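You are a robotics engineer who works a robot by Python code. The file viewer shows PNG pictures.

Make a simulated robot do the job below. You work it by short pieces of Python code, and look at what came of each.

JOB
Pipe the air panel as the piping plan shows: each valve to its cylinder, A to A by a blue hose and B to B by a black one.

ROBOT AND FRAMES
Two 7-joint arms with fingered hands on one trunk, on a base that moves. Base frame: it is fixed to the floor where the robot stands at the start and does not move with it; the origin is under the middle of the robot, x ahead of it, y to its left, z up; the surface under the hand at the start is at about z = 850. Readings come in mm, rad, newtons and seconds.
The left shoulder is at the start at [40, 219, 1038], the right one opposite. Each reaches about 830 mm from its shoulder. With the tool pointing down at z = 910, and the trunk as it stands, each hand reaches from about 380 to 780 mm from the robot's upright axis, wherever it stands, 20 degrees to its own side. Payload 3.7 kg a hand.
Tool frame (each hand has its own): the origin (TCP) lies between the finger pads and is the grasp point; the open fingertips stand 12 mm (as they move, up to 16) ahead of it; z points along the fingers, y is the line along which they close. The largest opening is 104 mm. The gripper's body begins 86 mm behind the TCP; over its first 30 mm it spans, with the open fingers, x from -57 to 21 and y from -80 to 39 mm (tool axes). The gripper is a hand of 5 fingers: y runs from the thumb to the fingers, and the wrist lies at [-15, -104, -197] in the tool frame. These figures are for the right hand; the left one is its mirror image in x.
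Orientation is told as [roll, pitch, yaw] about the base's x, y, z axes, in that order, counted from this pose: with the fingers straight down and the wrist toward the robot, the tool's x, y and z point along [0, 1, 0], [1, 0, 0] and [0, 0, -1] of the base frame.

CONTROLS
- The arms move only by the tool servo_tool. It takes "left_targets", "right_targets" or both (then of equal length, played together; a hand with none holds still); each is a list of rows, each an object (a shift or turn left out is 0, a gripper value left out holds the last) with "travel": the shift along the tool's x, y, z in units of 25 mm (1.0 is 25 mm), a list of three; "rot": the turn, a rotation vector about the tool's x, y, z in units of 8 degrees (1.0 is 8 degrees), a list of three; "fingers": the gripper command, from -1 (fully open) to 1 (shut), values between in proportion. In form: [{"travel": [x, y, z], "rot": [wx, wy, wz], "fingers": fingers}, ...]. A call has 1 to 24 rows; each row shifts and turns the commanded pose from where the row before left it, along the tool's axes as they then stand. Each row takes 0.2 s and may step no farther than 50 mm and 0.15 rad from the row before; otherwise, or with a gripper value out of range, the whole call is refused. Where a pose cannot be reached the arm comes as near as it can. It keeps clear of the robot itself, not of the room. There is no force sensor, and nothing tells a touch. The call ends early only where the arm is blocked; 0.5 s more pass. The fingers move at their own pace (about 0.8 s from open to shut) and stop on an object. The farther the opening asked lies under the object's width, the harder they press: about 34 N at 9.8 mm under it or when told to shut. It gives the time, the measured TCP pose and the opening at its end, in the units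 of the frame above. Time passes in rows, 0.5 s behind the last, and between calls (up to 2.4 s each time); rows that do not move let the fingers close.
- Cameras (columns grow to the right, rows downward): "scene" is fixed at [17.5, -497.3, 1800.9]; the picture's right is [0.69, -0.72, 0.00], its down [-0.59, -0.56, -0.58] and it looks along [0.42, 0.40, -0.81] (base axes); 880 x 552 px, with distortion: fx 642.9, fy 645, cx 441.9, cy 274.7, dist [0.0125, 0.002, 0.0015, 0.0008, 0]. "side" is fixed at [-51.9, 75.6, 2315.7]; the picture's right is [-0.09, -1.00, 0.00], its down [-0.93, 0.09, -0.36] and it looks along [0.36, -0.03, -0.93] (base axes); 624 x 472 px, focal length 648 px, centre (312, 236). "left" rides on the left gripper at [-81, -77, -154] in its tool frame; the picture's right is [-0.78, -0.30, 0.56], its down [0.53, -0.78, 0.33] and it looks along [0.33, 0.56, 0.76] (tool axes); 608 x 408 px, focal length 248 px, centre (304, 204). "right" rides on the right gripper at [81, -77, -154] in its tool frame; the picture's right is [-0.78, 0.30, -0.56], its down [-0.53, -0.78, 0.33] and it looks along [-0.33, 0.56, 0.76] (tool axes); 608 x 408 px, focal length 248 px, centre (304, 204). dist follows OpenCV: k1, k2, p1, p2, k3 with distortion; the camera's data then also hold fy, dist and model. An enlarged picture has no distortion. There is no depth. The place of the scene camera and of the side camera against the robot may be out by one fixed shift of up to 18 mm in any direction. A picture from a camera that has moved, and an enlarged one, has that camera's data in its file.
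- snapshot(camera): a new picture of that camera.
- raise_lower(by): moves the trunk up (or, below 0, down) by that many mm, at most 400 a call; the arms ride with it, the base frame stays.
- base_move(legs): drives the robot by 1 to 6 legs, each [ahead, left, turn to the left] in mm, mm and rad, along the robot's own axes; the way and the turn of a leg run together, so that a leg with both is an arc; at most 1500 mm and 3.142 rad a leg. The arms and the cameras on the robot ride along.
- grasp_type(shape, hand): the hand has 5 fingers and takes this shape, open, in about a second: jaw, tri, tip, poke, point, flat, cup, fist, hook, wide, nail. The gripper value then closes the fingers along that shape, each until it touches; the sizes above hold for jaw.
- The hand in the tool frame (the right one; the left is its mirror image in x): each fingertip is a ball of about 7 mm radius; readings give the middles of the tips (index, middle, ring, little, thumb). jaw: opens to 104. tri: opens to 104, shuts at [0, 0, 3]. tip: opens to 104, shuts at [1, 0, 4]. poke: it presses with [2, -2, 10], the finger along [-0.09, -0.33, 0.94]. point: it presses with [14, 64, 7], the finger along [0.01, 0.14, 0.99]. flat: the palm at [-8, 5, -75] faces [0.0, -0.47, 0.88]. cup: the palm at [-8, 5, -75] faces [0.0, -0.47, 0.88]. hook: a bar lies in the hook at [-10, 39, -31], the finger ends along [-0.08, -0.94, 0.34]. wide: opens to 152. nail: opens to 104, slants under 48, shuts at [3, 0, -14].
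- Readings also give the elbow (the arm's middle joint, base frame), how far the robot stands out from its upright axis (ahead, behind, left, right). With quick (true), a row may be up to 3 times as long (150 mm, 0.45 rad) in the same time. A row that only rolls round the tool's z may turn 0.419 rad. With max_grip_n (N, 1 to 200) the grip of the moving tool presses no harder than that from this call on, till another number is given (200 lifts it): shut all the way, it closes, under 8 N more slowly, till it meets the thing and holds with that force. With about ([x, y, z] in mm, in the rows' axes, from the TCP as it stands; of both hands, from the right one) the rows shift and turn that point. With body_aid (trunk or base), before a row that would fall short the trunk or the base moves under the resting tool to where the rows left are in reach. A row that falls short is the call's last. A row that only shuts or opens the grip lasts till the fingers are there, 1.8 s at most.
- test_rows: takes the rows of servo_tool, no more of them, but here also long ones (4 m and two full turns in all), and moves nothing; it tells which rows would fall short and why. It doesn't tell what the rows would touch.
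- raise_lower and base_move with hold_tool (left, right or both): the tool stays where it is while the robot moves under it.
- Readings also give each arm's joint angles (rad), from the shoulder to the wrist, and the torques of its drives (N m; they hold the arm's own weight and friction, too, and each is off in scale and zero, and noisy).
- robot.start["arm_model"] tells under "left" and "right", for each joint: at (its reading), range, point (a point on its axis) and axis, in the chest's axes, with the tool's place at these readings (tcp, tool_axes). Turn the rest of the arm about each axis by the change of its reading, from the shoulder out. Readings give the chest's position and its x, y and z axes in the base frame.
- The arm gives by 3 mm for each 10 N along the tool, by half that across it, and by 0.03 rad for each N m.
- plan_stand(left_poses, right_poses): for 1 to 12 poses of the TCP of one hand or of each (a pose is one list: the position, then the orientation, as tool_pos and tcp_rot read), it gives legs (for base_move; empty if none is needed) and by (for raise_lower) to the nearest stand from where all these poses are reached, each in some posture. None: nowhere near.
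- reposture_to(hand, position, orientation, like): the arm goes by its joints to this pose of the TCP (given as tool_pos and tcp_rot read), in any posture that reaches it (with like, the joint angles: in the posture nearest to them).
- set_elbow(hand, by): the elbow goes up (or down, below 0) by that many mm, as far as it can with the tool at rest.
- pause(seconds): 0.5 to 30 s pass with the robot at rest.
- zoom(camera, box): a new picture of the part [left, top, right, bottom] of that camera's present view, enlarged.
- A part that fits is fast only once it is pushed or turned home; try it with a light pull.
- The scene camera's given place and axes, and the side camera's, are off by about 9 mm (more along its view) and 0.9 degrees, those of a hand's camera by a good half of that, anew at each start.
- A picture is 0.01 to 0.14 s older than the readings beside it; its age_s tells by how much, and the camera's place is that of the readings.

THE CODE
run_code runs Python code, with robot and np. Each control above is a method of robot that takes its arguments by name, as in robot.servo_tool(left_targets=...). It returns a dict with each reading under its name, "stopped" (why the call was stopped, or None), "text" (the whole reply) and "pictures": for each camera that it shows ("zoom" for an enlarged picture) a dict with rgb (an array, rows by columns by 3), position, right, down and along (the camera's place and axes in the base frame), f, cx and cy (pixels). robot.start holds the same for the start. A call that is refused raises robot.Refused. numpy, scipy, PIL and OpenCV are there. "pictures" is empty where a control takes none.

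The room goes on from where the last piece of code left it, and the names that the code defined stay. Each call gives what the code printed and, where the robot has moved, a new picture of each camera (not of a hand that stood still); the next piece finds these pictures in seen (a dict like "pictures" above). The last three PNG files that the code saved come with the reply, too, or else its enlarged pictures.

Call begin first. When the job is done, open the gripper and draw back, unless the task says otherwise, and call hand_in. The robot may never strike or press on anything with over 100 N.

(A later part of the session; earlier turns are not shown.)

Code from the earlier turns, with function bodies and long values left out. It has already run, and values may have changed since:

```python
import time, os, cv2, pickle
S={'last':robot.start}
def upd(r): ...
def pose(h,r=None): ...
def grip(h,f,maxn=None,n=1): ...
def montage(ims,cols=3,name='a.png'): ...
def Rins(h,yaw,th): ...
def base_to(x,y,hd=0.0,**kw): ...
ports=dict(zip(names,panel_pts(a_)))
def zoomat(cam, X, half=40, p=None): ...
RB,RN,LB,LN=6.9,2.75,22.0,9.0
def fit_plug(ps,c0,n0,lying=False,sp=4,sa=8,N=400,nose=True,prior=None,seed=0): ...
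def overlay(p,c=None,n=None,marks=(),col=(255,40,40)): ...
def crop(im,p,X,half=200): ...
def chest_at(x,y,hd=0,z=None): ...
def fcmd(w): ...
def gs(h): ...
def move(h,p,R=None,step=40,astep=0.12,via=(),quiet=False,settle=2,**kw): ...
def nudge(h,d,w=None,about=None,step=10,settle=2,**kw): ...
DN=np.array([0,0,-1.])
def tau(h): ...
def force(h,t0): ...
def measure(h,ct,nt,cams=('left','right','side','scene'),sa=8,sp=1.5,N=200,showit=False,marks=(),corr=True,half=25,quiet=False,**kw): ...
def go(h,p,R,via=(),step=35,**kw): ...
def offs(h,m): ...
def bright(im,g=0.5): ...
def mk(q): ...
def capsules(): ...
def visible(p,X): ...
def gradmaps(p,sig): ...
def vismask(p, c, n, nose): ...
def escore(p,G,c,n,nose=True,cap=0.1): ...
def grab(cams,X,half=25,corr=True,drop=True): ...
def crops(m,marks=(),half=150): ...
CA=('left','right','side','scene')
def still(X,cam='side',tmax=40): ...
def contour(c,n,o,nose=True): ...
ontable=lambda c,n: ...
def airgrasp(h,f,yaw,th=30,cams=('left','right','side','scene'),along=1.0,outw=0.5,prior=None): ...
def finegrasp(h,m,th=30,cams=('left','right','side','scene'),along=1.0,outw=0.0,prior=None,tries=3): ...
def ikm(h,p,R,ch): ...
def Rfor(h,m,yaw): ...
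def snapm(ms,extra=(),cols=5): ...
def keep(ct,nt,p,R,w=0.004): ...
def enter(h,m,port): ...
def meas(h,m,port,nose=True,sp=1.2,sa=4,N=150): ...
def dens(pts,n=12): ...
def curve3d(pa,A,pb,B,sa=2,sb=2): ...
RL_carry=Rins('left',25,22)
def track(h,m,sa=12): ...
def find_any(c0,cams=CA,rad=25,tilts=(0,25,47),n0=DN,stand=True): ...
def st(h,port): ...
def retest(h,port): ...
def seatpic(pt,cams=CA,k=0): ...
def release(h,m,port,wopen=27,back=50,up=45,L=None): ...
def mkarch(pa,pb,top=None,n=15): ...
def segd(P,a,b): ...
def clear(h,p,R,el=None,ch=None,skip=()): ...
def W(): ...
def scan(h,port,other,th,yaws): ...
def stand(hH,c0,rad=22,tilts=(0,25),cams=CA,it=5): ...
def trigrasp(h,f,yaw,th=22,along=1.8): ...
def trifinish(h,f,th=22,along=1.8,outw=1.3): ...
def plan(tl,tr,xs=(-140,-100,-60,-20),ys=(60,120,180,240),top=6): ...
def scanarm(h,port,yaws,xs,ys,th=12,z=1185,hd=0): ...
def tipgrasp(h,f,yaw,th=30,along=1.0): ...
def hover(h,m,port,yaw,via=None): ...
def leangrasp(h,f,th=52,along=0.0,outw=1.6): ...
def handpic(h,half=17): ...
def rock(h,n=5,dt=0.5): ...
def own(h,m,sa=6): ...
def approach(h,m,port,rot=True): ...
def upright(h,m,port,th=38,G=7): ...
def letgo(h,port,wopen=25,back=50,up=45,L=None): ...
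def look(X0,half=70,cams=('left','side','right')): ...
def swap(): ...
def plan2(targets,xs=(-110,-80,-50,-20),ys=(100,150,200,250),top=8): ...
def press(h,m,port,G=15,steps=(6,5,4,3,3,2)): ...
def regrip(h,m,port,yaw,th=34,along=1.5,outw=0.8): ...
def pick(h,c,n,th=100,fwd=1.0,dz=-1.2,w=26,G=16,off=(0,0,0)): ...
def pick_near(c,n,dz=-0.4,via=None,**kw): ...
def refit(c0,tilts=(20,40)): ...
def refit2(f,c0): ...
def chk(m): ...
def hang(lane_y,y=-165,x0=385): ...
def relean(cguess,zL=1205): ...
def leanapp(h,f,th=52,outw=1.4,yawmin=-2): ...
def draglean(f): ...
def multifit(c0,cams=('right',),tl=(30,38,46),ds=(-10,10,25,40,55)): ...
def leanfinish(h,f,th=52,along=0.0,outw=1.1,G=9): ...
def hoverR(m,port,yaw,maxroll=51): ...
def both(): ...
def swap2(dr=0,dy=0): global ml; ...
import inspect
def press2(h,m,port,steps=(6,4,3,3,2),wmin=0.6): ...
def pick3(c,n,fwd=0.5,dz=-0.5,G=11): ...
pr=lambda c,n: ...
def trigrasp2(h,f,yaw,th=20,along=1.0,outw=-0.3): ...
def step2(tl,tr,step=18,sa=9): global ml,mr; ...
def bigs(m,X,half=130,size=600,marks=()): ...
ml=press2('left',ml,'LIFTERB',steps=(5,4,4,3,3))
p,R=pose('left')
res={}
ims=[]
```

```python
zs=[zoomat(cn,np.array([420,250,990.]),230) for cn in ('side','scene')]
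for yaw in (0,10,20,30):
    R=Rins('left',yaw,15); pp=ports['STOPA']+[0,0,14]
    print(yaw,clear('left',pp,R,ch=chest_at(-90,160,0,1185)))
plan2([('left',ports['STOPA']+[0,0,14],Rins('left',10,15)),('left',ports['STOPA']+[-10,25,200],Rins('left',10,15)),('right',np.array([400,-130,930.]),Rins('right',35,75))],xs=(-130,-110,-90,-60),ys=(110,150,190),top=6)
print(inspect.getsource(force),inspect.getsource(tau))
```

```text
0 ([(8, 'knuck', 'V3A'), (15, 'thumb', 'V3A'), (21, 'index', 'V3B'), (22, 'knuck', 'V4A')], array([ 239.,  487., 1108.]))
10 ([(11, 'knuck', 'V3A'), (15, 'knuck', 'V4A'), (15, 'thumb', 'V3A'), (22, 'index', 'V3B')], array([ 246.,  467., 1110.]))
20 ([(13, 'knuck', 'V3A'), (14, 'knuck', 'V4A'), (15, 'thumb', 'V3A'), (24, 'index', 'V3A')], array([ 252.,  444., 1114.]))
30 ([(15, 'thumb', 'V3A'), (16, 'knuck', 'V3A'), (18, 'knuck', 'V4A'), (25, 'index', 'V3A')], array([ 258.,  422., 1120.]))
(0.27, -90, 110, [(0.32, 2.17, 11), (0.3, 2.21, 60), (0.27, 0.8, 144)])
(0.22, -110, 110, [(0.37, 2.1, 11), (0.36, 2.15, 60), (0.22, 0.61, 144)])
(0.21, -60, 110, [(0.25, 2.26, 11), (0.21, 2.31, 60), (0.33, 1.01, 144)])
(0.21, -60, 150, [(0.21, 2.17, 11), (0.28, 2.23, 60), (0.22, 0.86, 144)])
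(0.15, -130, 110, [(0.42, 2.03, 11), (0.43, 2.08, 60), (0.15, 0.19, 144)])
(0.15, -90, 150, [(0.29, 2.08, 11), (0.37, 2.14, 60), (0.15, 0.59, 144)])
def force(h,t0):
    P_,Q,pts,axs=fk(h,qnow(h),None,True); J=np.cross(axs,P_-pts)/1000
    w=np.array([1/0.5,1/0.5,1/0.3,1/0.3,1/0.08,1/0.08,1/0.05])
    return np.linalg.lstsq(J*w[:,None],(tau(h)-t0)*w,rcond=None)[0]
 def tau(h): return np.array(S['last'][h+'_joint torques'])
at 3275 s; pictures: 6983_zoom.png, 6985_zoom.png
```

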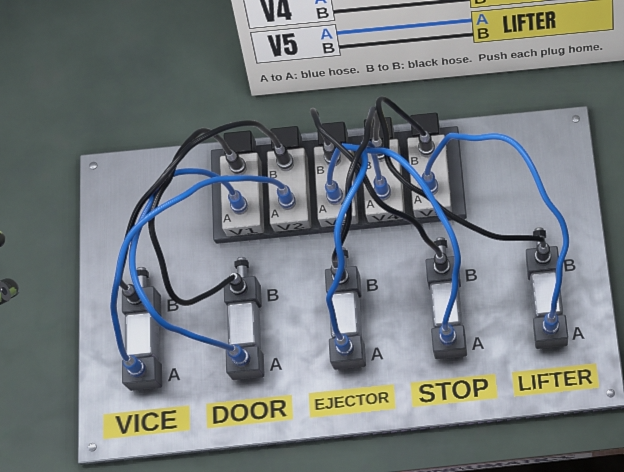

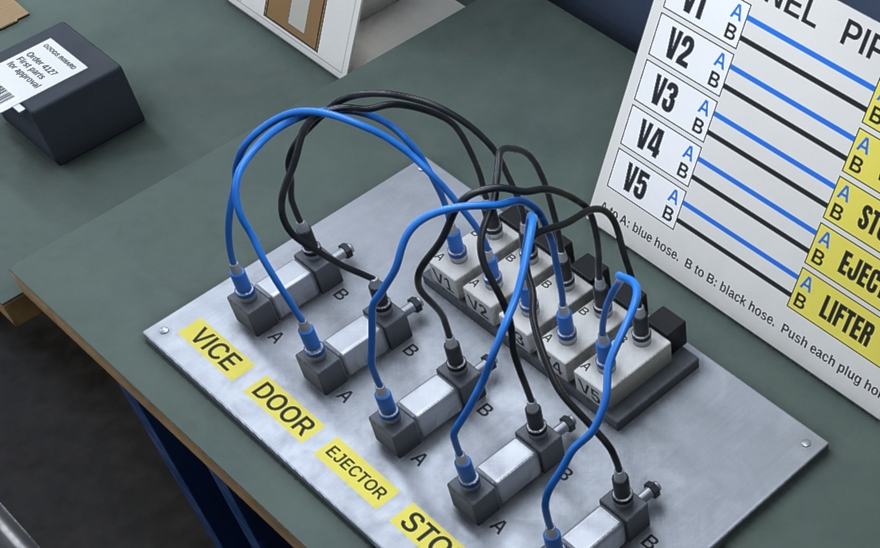

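```python
base_to(-100,120); print(pose('left')[0],pose('right')[0])
go('right',np.array([370,-140,945.]),Rins('right',30,72),step=20)
grip('left',fcmd(28),maxn=10)
port='STOPA'; g=ports[port]; R=Rins('left',15,14); c0=g+[0,0,LB/2]
tg=np.array([0.3,0.8,4.3]); pp=c0-R@tg
for z in (200,140,100,60,30):
    print(z,[(dx,dy,clear('left',pp+[dx,dy,z],R)[0][0]) for dx,dy in ((-15,15),(-25,15),(-25,25),(-35,10))])
```

```text
base [-99.0, 120.7, 0.003]
[ 287.6  483.1 1228.7] [ 378.3 -186.7  957.1]
200 [(-15, 15, (72, 'index', 'V3A')), (-25, 15, (79, 'index', 'V3A')), (-25, 25, (79, 'middle', 'V4A')), (-35, 10, (85, 'index', 'V3A'))]
140 [(-15, 15, (37, 'index', 'V3A')), (-25, 15, (44, 'index', 'V3A')), (-25, 25, (48, 'middle', 'V4A')), (-35, 10, (48, 'index', 'V3A'))]
100 [(-15, 15, (20, 'index', 'V3A')), (-25, 15, (26, 'index', 'V3A')), (-25, 25, (32, 'ring', 'V4A')), (-35, 10, (31, 'index', 'V3A'))]
60 [(-15, 15, (9, 'index', 'V3A')), (-25, 15, (11, 'index', 'V3A')), (-25, 25, (19, 'index', 'V3A')), (-35, 10, (14, 'index', 'V3A'))]
30 [(-15, 15, (5, 'index', 'V3A')), (-25, 15, (2, 'index', 'V3A')), (-25, 25, (12, 'index', 'V3A')), (-35, 10, (2, 'index', 'V3A'))]
at 3278 s; pictures: scene, right, left, side
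```

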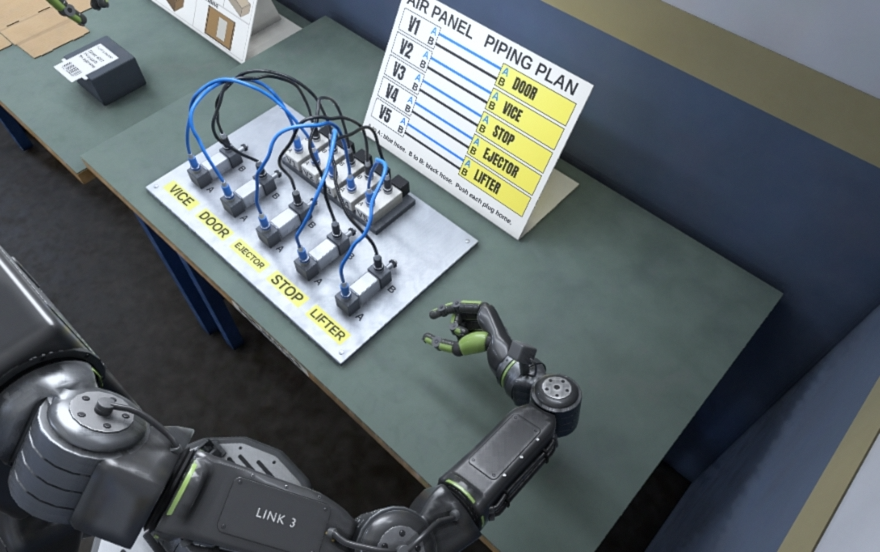

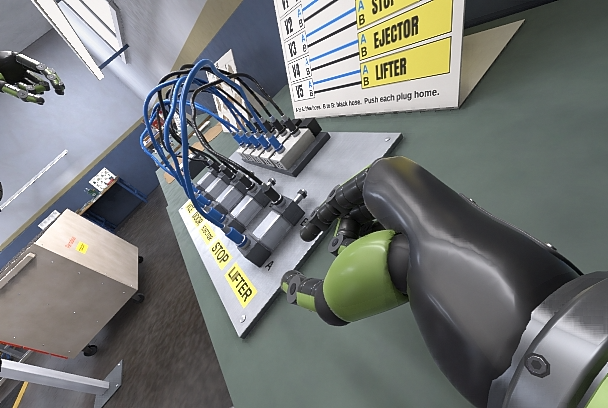

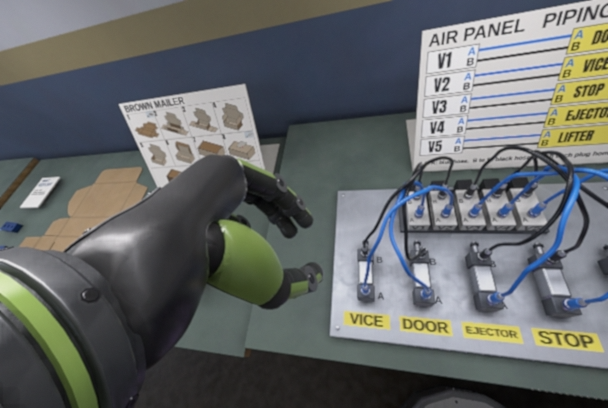

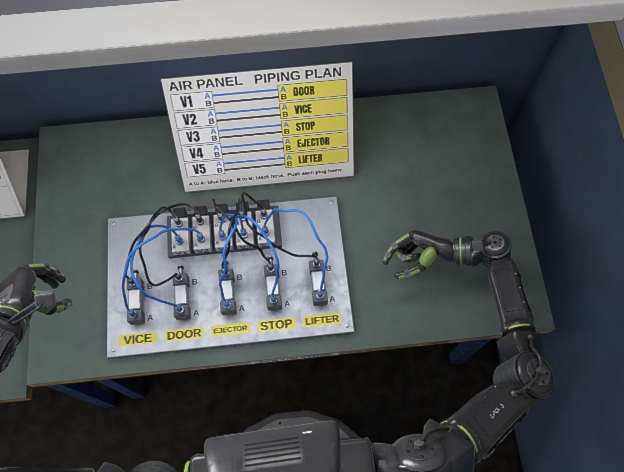

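```python
go('right',np.array([415,-135,935.]),Rins('right',33,74),step=20)
def seatmeas(h,port,n0=DN,cams=CA):
    g=ports[port]; p,R=pose(h); c0=g+[0,0,LB/2]
    prr=lambda c,n: 0.01*max(0,np.hypot(*((c+n*(LB/2+3))[:2]-g[:2]))-0.5)**2
    m=measure(h,R.T@(c0-p),R.T@n0,cams=cams,sp=1.2,sa=3,N=300,nose=False,half=20,quiet=True,prior=prr)
    m['e']=m['c']+m['n']*(LB/2+LN)-g; m['tilt']=np.degrees(np.arccos(-m['n'][2]))
    print(port,'d',(m['c']-c0).round(1),'n',m['n'][:2].round(3),'tilt %.1f'%m['tilt'],'ct',m['ct'].round(1),m['each'],'hz %.1f'%(m['p'][2]-g[2])); return m
go('left',pp+[-20,25,60],R,via=[(np.array([300,300,1230.]),Rins('left',15,10)),(pp+[-20,25,270],R)],step=25)
go('left',pp,R,via=[(pp+[-5,22,14],R)],step=6)
for k in range(3):
    m=seatmeas('left',port); d=m['ct']-tg
    if np.linalg.norm(d)<1.3: break
    nudge('left',m['R']@d*0.9,settle=3)
bigs(m,c0,half=140,size=460)
```

```text
STOPA d [-0.7 -0.1  0. ] n [ 0.04  -0.004] tilt 2.3 ct [-0.3 -1.7  3.5] [0.45, 0.46, 0.19, 0.44] hz 14.4
STOPA d [-0.8  0.3 -0.5] n [ 0.052 -0.002] tilt 3.0 ct [2.1 3.4 4.9] [0.29, 0.46, 0.21, 0.46] hz 15.8
STOPA d [-0.8  0.5 -0.6] n [ 0.043 -0.056] tilt 4.0 ct [-0.7 -0.2  5.1] [0.4, 0.47, 0.19, 0.46] hz 15.2
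at 3292 s; pictures: scene, right, left, side, a.png
```

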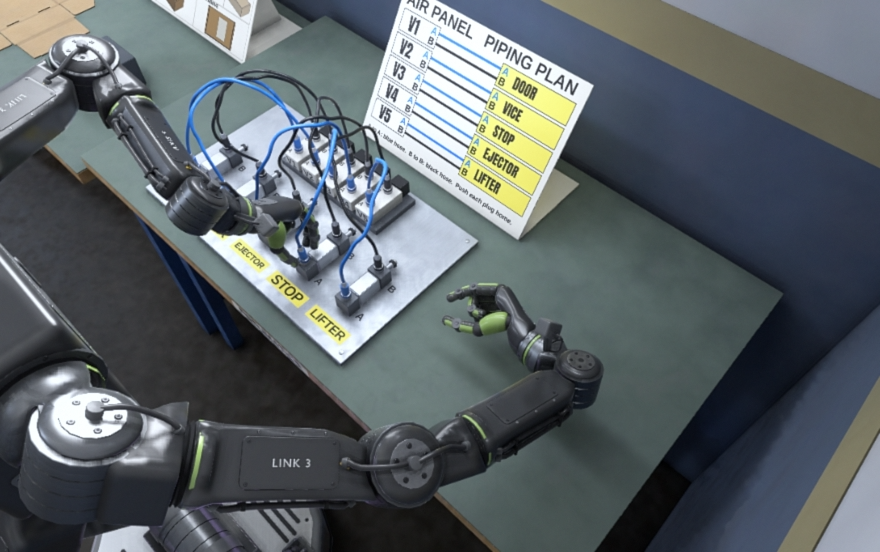

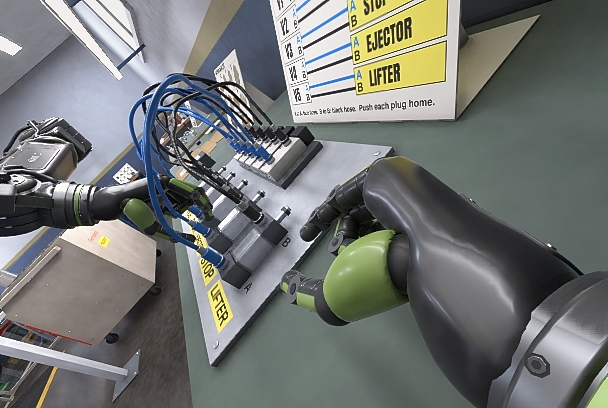

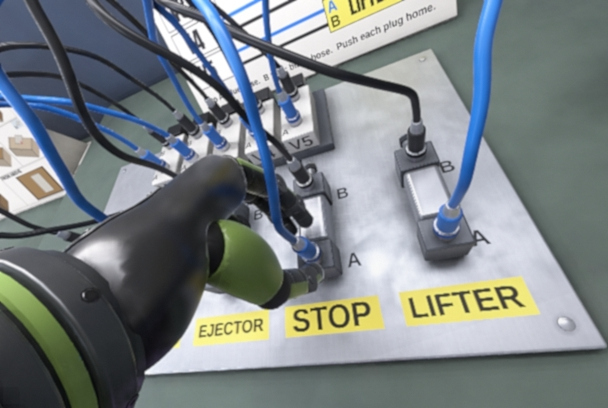

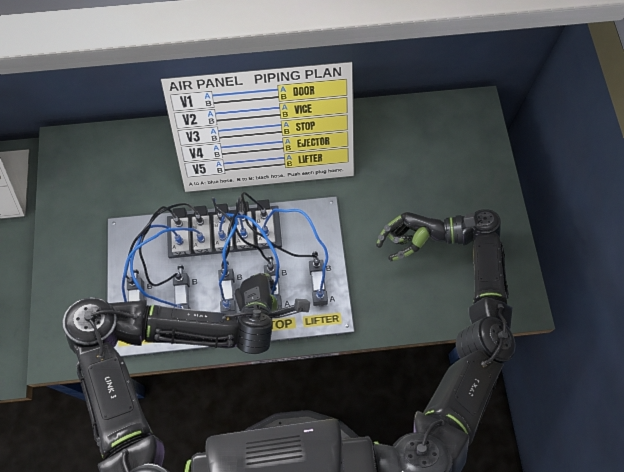

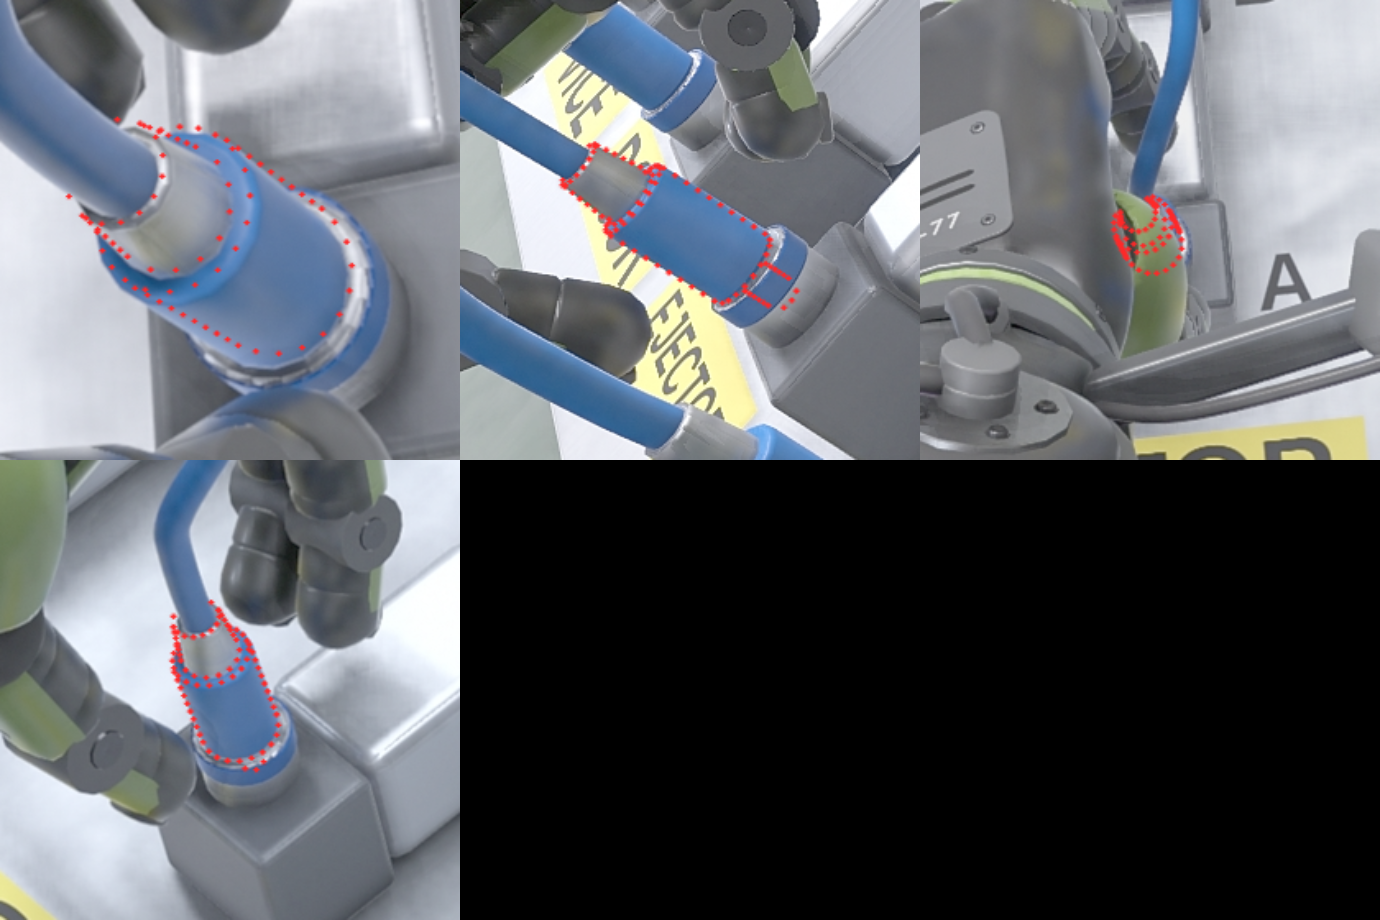

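```python
def pulltest(h,port,Fp=5.0,G=12,cams=CA):
    grip(h,fcmd(17),maxn=5); grip(h,1,maxn=5); grip(h,1,maxn=G); gs(h)
    m0=seatmeas(h,port,cams=cams); t0=tau(h); S['t0'+h]=t0; pics=[m0]
    for k in range(5):
        nudge(h,np.array([0,0,2.5]),step=2.5,settle=3); F=force(h,t0); m=seatmeas(h,port,m0['n'],cams=cams); print('   F',F.round(1),'w',S['last'][h+'_grip_width'])
        if F[2]>Fp or m['c'][2]-m0['c'][2]>1.5: break
    pics.append(m); return m0,m
m0,m1=pulltest('left',port,cams=('left','right','scene'))
ims=[]
for mm_ in (m0,m1):
    for q in mm_['ps']:
        q2=dict(q); q2['rgb']=bright(q['rgb'],0.65); ims.append(cv2.resize(crop(overlay(q2,c0,DN,()),q,c0,130),(500,500)))
montage(ims,3)
```

```text
w 4.8 tips [-9.3, 6.8, 4.4] [0.4, -11.9, 4.0] pos [331.5, 128.4, 919.6]
STOPA d [-0.3  0.3 -0.1] n [ 0.006 -0.05 ] tilt 2.9 ct [0.2 0.2 3.2] [0.41, 0.42, 0.43] hz 14.1
STOPA d [ 1.2  1.  -0.1] n [-0.044 -0.101] tilt 6.3 ct [1.7 2.7 4.2] [0.32, 0.36, 0.34] hz 15.4
   F [1.3 0.6 3.3] w 4.1
STOPA d [ 1.4  1.2 -0.1] n [-0.065 -0.087] tilt 6.2 ct [2.1 2.5 6.2] [0.32, 0.35, 0.36] hz 17.4
   F [ 1.6 -0.8  7. ] w 4.3
at 3297 s; pictures: scene, left, side, a.png
```

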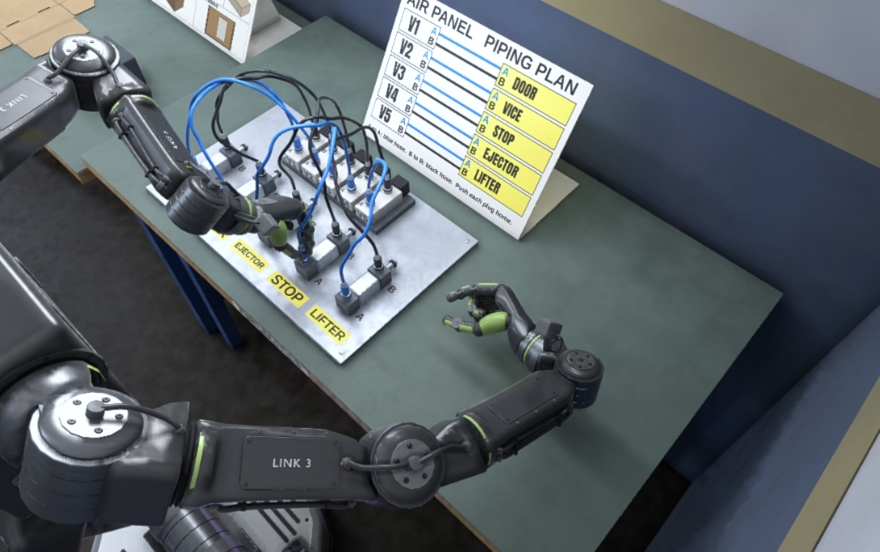

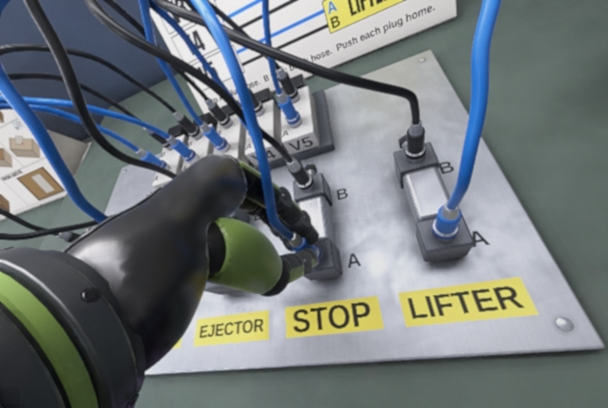

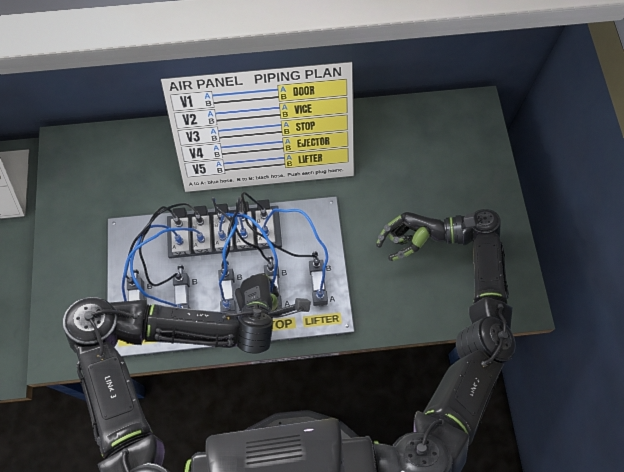

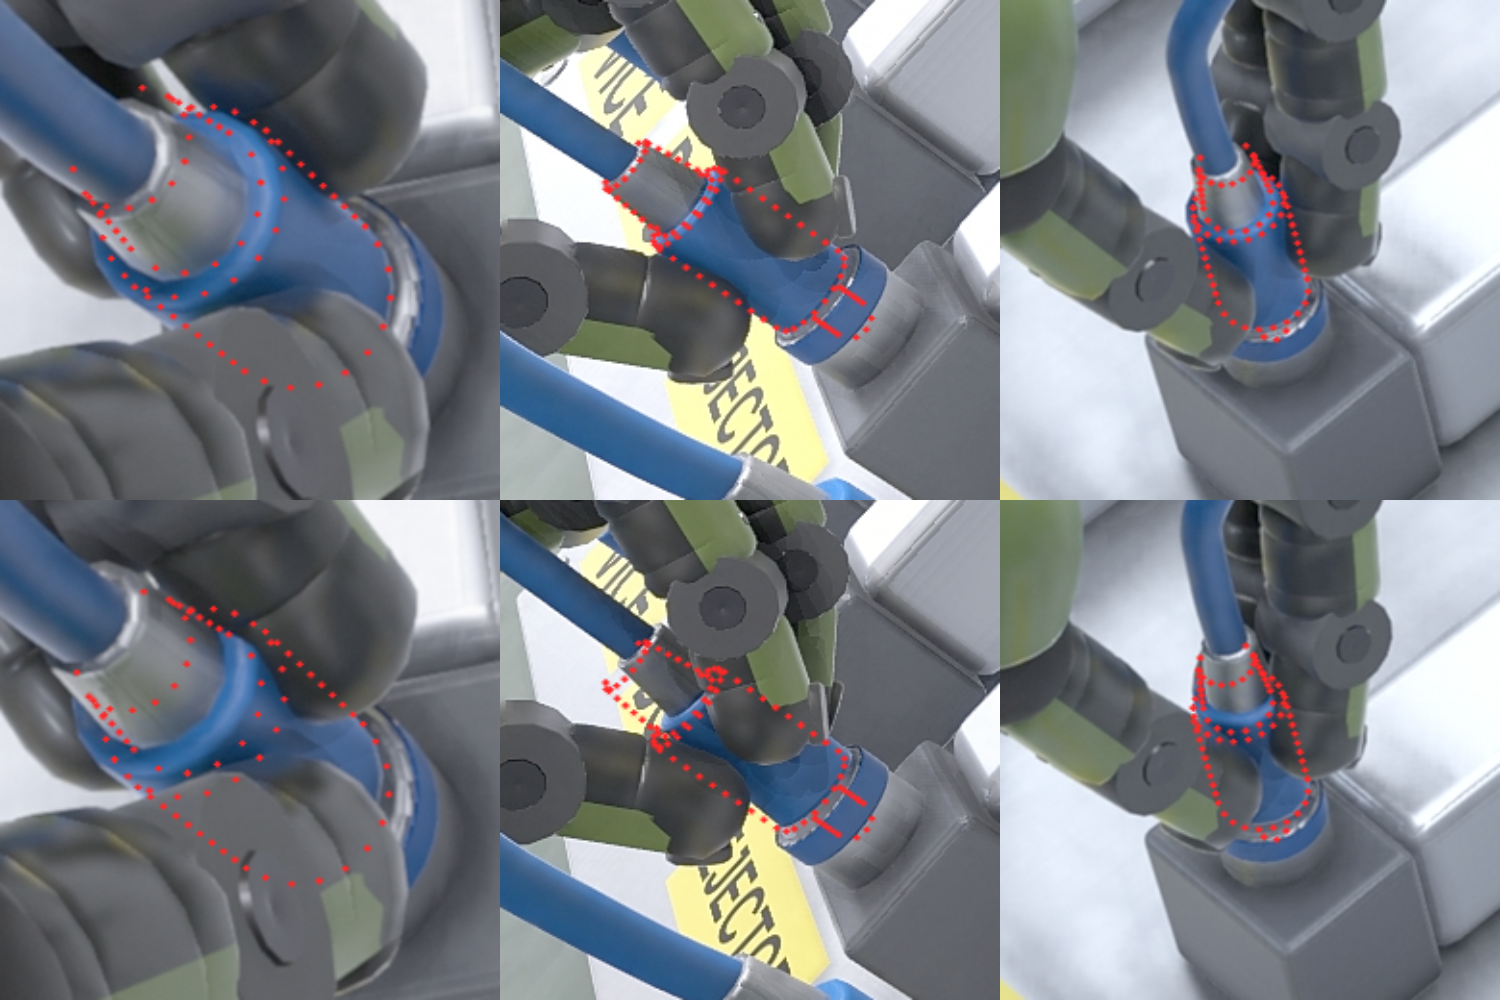

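```python
m=m1
for k in range(3):
    nudge('left',np.r_[np.clip(m['n'][:2]*18,-2,2),0.3],step=2,settle=3); m=seatmeas('left',port,m['n'],cams=('left','right','scene')); print('   F',force('left',S['t0left']).round(1),S['last']['left_grip_width'])
    if m['tilt']<1.8: break
ims=[]
for q in m['ps']:
    q2=dict(q); q2['rgb']=bright(q['rgb'],0.65); ims.append(cv2.resize(crop(overlay(q2,c0,DN,()),q,c0,130),(500,500)))
montage(ims,3)
```

```text
STOPA d [1.5 1.3 0.3] n [-0.07  -0.079] tilt 6.0 ct [3.5 3.2 4.7] [0.19, 0.35, 0.3] hz 16.7
   F [-0.9 -1.7  7. ] 4.4
STOPA d [ 1.2  0.9 -1.6] n [-0.064 -0.057] tilt 4.9 ct [2.8 3.6 7.5] [0.31, 0.25, 0.29] hz 17.3
   F [-1.1 -1.8  4.6] 3.9
STOPA d [ 0.1 -0.3  1.3] n [-0.046  0.027] tilt 3.0 ct [3.7 2.7 7.1] [0.23, 0.35, 0.33] hz 20.0
   F [-2.3 -3.8  5.4] 4.5
at 3300 s; pictures: scene, side, a.png
```

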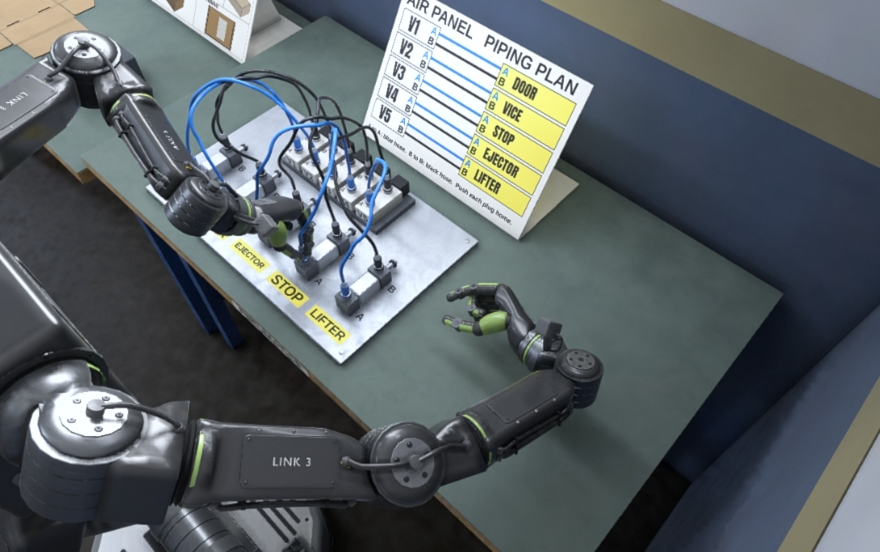

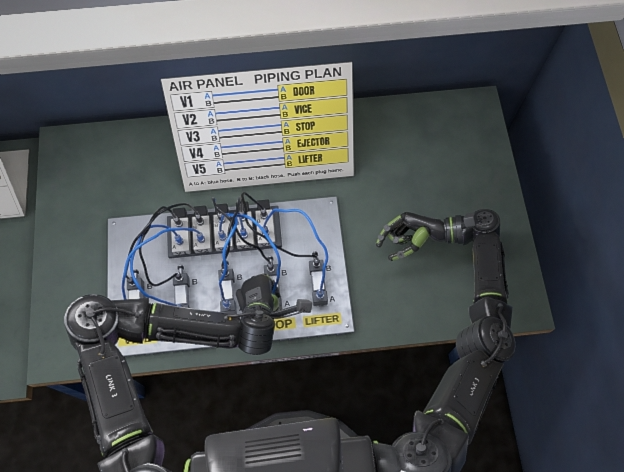

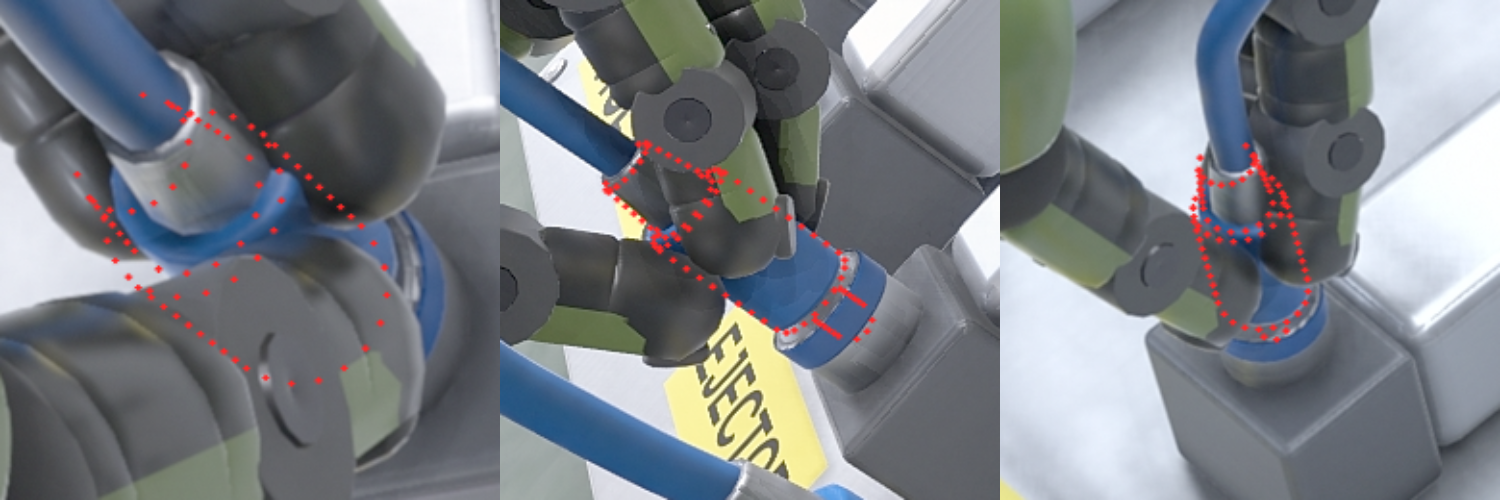

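```python
nudge('left',np.array([0.3,0.8,-7.]),step=3,settle=3); m=seatmeas('left',port,DN,cams=('left','right','scene')); print('   F',force('left',S['t0left']).round(1))
for k in range(4):
    nudge('left',np.r_[np.clip(m['n'][:2]*14,-1.5,1.5),-4.],step=3,settle=3); m=seatmeas('left',port,m['n'],cams=('left','right','scene')); F=force('left',S['t0left']); print('   F',F.round(1),S['last']['left_grip_width'])
    if F[2]<-15: break
letgo('left',port,wopen=28,back=26,up=45,L=(-0.5,1,0))
m=seatmeas('left',port); bigs(m,c0,half=130,size=460)
```

```text
STOPA d [ 1.4 -0.7  1.3] n [-0.069  0.003] tilt 4.0 ct [1.4 3.1 6.1] [0.3, 0.35, 0.31] hz 18.5
   F [-0.7 -4.2 -5.4]
STOPA d [ 1.5 -0.9  1.4] n [-0.088  0.009] tilt 5.1 ct [1.5 2.5 5.7] [0.29, 0.34, 0.33] hz 18.2
   F [-1.3 -3.5 -8.4] 5.2
STOPA d [ 1.3 -0.5 -0. ] n [-0.07   0.015] tilt 4.1 ct [1.8 2.  3.3] [0.21, 0.32, 0.33] hz 14.6
   F [ -2.1  -3.7 -10.9] 5.1
STOPA d [ 0.7  0.  -0.4] n [-0.05   0.022] tilt 3.1 ct [1.1 3.6 0.7] [0.3, 0.28, 0.37] hz 11.5
   F [ -4.3  -3.2 -10.5] 5.1
STOPA d [-0.   0.1  0.6] n [-0.029 -0.001] tilt 1.7 ct [0.9 2.7 0.5] [0.33, 0.16, 0.38] hz 12.2
   F [ -0.6  -4.7 -17.7] 5.7
rest [-2.  -3.5 -4.6]
STOPA d [-0.5  0.1 -0.7] n [ 0.011 -0.016] tilt 1.1 ct [-15.5  13.8  47.8] [0.46, 0.45, 0.39, 0.48] hz 52.9
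at 3310 s; pictures: scene, left, side, a.png
```

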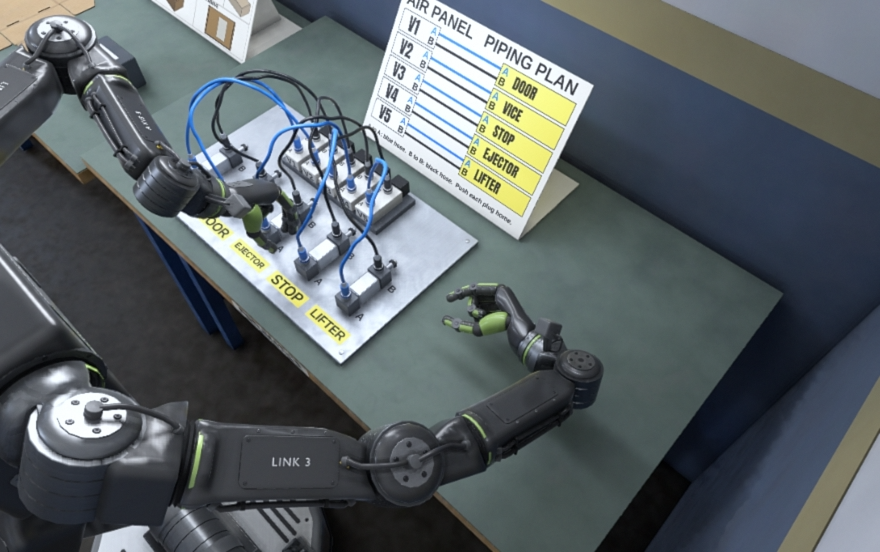

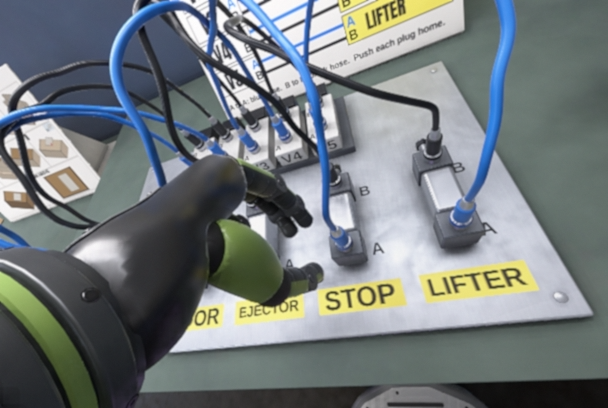

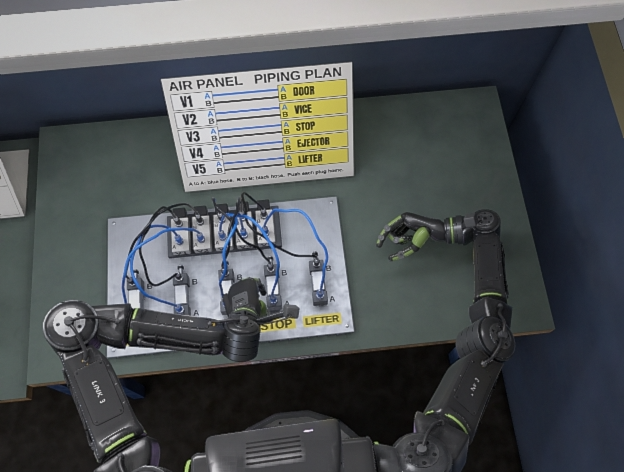

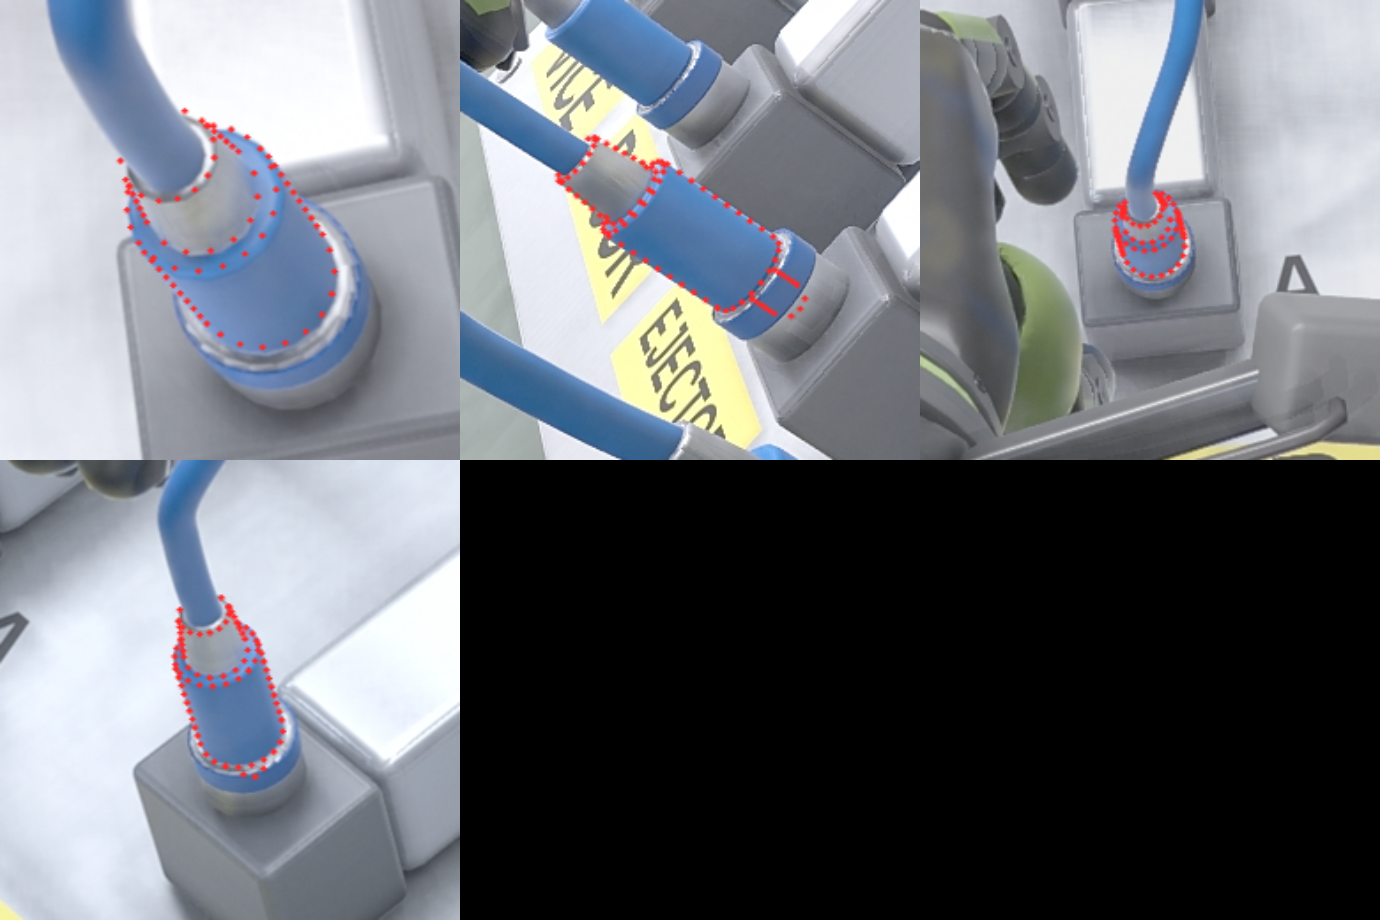

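```python
def fixfit(port,cams=('scene','side')):
    c0=ports[port]+[0,0,LB/2]; ps=grab(cams,c0,18,corr=False); g=ports[port]
    c,n,s=fit_plug(ps,c0,DN,sp=1,sa=3,N=200,nose=False,prior=lambda c,n: 0.02*np.sum(((c+n*(LB/2+3))[:2]-g[:2])**2))
    print(port,'fixed cams',(c-c0).round(2),'n',n[:2].round(3),'tilt %.1f'%np.degrees(np.arccos(-n[2])),round(s,2),[p['cam'] for p in ps])
fixfit(port)
go('left',pp,R,via=[(pp+[-5,22,14],R)],step=6)
for k in range(3):
    m=seatmeas('left',port,cams=('left','right','scene')); d=m['ct']-tg
    if np.linalg.norm(d)<1.5 or k==2: break
    nudge('left',m['R']@d*0.7,settle=3)
m0,m1=pulltest('left',port,cams=('left','right','scene'))
ms=[m0,m1]
for d in ((-1.8,-1.8,0.3),(-1.2,-1.2,0.3)):
    nudge('left',np.array(d),step=2,settle=3); m=seatmeas('left',port,m['n'],cams=('left','right','scene')); print('   F',force('left',S['t0left']).round(1),S['last']['left_grip_width'])
ms.append(m); ims=[]
for mm_ in ms:
    for q in mm_['ps']:
        q2=dict(q); q2['rgb']=bright(q['rgb'],0.65); ims.append(cv2.resize(crop(overlay(q2,c0,DN,()),q,c0,130),(460,460)))
montage(ims,3)
```

```text
STOPA fixed cams [-0.33  0.14 -0.38] n [ 0.016 -0.013] tilt 1.2 0.45 ['scene', 'side']
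STOPA d [-0.4 -0.2 -0.1] n [0.012 0.006] tilt 0.8 ct [ 2.4 -1.1  3.5] [0.38, 0.41, 0.49] hz 14.9
STOPA d [-0.6  0.1 -0.7] n [ 0.005 -0.019] tilt 1.1 ct [0.1 0.2 4.4] [0.5, 0.45, 0.48] hz 14.6
w 4.1 tips [-8.3, 9.3, 3.7] [-0.7, -10.6, 3.2] pos [330.9, 128.0, 919.2]
STOPA d [ 0.   0.7 -0.7] n [-0.018 -0.045] tilt 2.8 ct [-0.1  1.7  4.9] [0.39, 0.38, 0.39] hz 15.0
STOPA d [ 0.2  0.8 -0.6] n [-0.004 -0.067] tilt 3.8 ct [-0.1  2.   5.3] [0.4, 0.38, 0.38] hz 15.5
   F [-0.7 -0.3  4.9] w 3.9
STOPA d [ 0.4  0.8 -0.4] n [-0.03  -0.089] tilt 5.4 ct [-0.2  1.4  5.9] [0.37, 0.39, 0.39] hz 16.3
   F [-1.3 -0.2  8.1] w 3.8
STOPA d [ 0.1  1.  -1.7] n [-0.032 -0.093] tilt 5.6 ct [1.  2.4 7.5] [0.31, 0.35, 0.3] hz 16.9
   F [-3.2 -0.1  5.6] 3.0
STOPA d [-0.4  0.2 -1.5] n [-0.007 -0.076] tilt 4.4 ct [0.9 1.9 8.1] [0.26, 0.39, 0.28] hz 17.6
   F [-4.8 -1.2  7.6] 3.4
at 3320 s; pictures: scene, left, side, a.png
```

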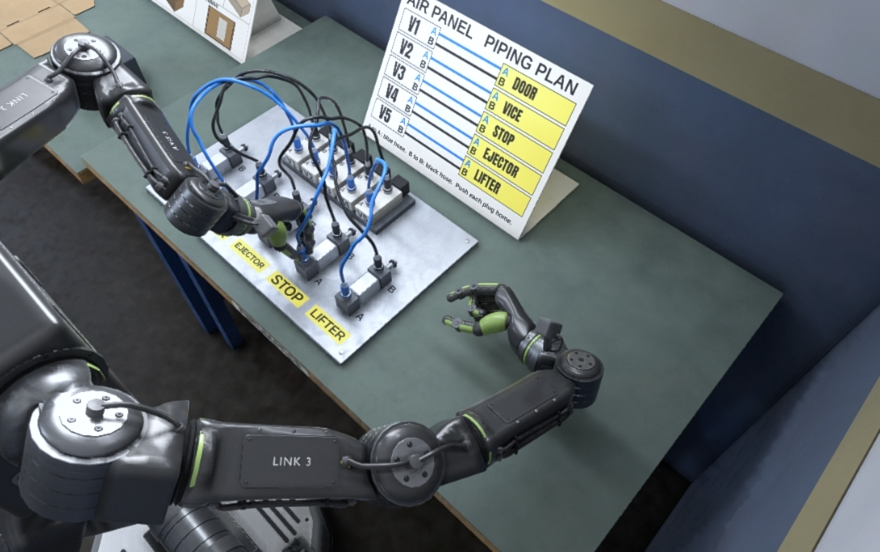

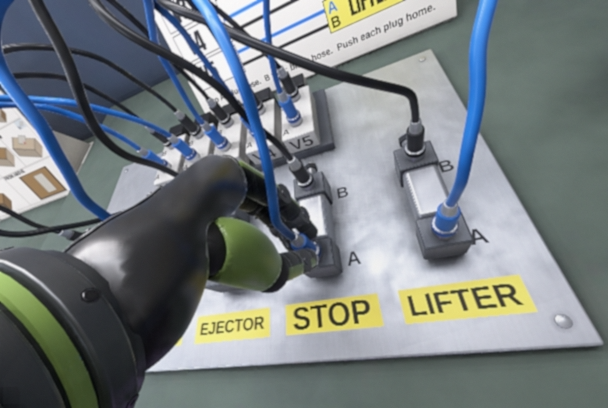

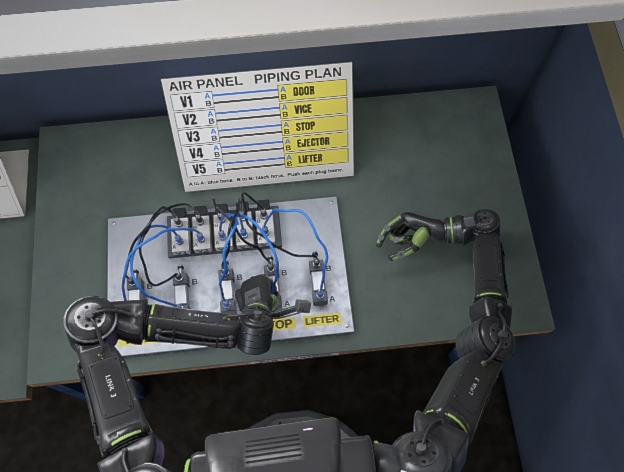

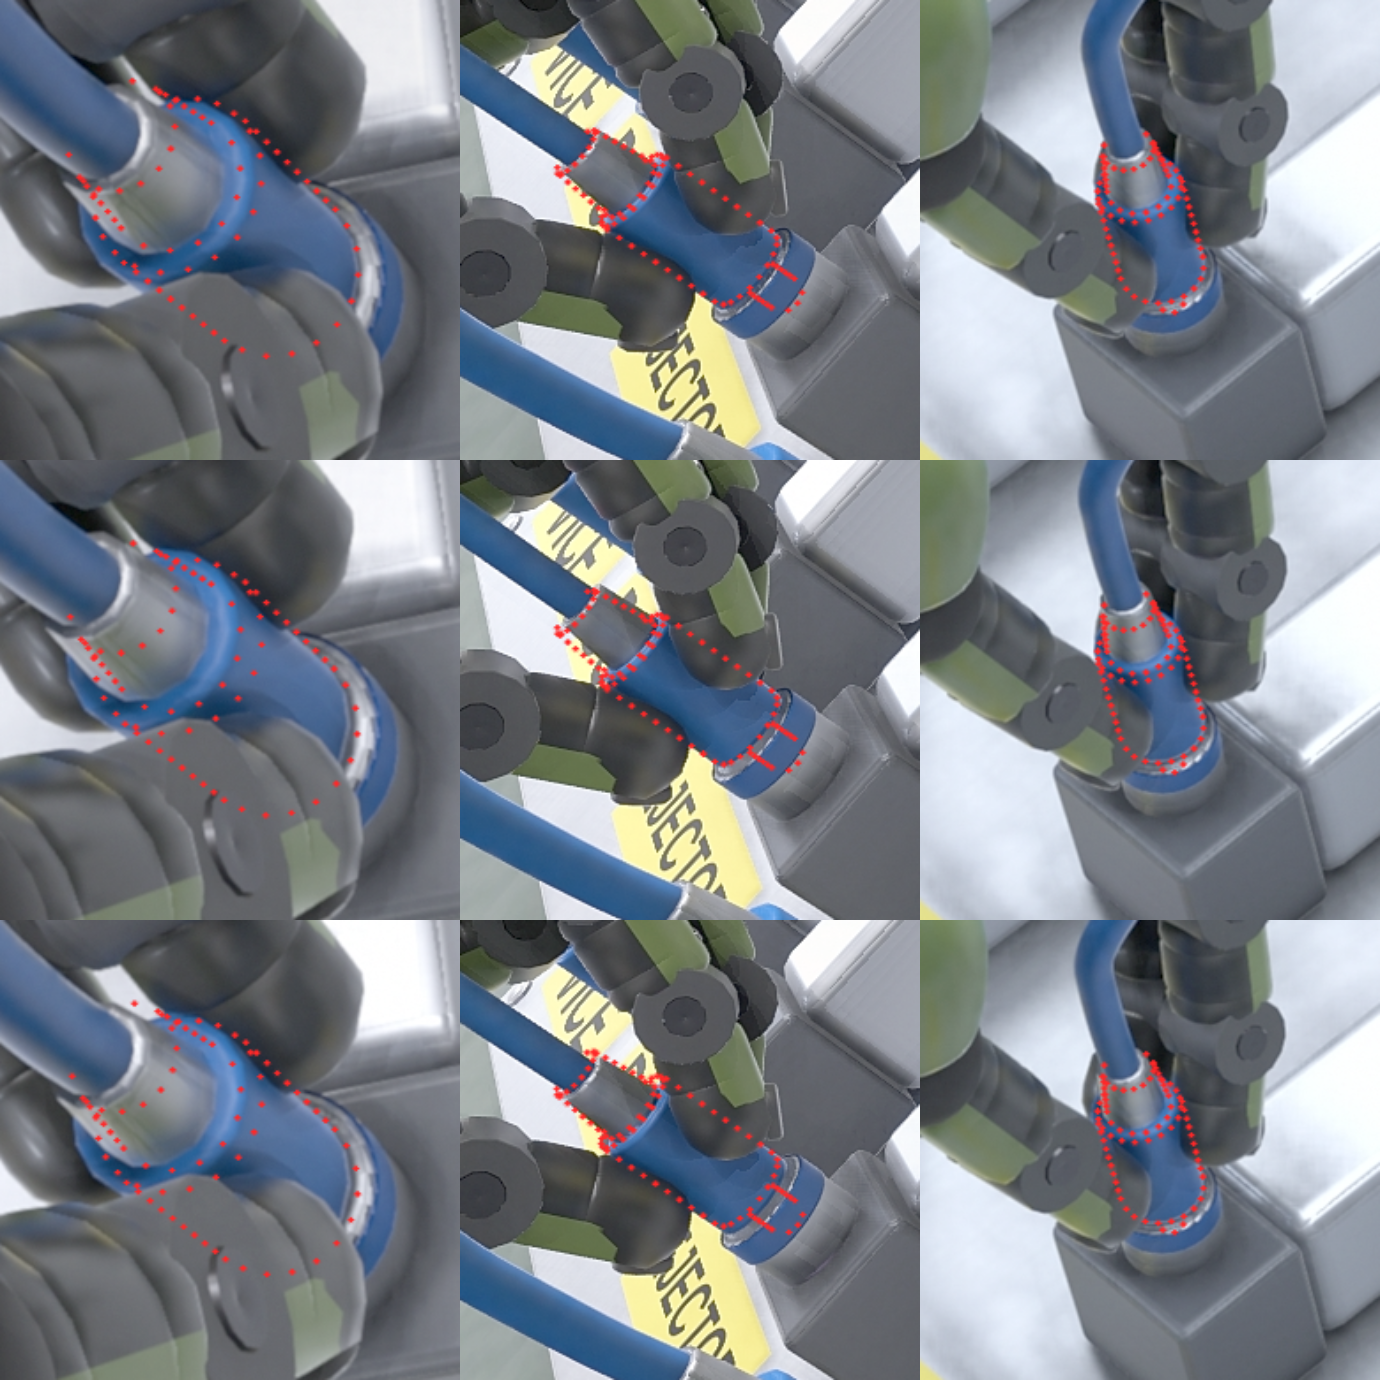

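```python
nudge('left',np.array([0,0.8,-3.]),step=3,settle=3); m=seatmeas('left',port,m['n'],cams=('left','right','scene')); print('   F',force('left',S['t0left']).round(1))
grip('left',fcmd(28),maxn=10); p,R_=pose('left'); move('left',p+[-12,24,45],R_,step=12,via=[(p+[-5,17,8],R_)],quiet=True); upd(robot.pause(seconds=2))
fixfit(port); m=seatmeas('left',port); bigs(m,c0,half=130,size=460)
```

```text
STOPA d [-0.1  0.4 -1.1] n [-0.014 -0.073] tilt 4.3 ct [1.  2.6 6.1] [0.34, 0.33, 0.32] hz 16.0
   F [-3.9 -0.9  2.3]
STOPA fixed cams [-0.4   0.35  0.19] n [ 0.021 -0.022] tilt 1.8 0.45 ['scene', 'side']
STOPA d [-0.7  0.3  1. ] n [ 0.017 -0.018] tilt 1.4 ct [-13.9   8.3  53.9] [0.42, 0.42, 0.41, 0.47] hz 60.9
at 3327 s; pictures: scene, left, side, a.png
```

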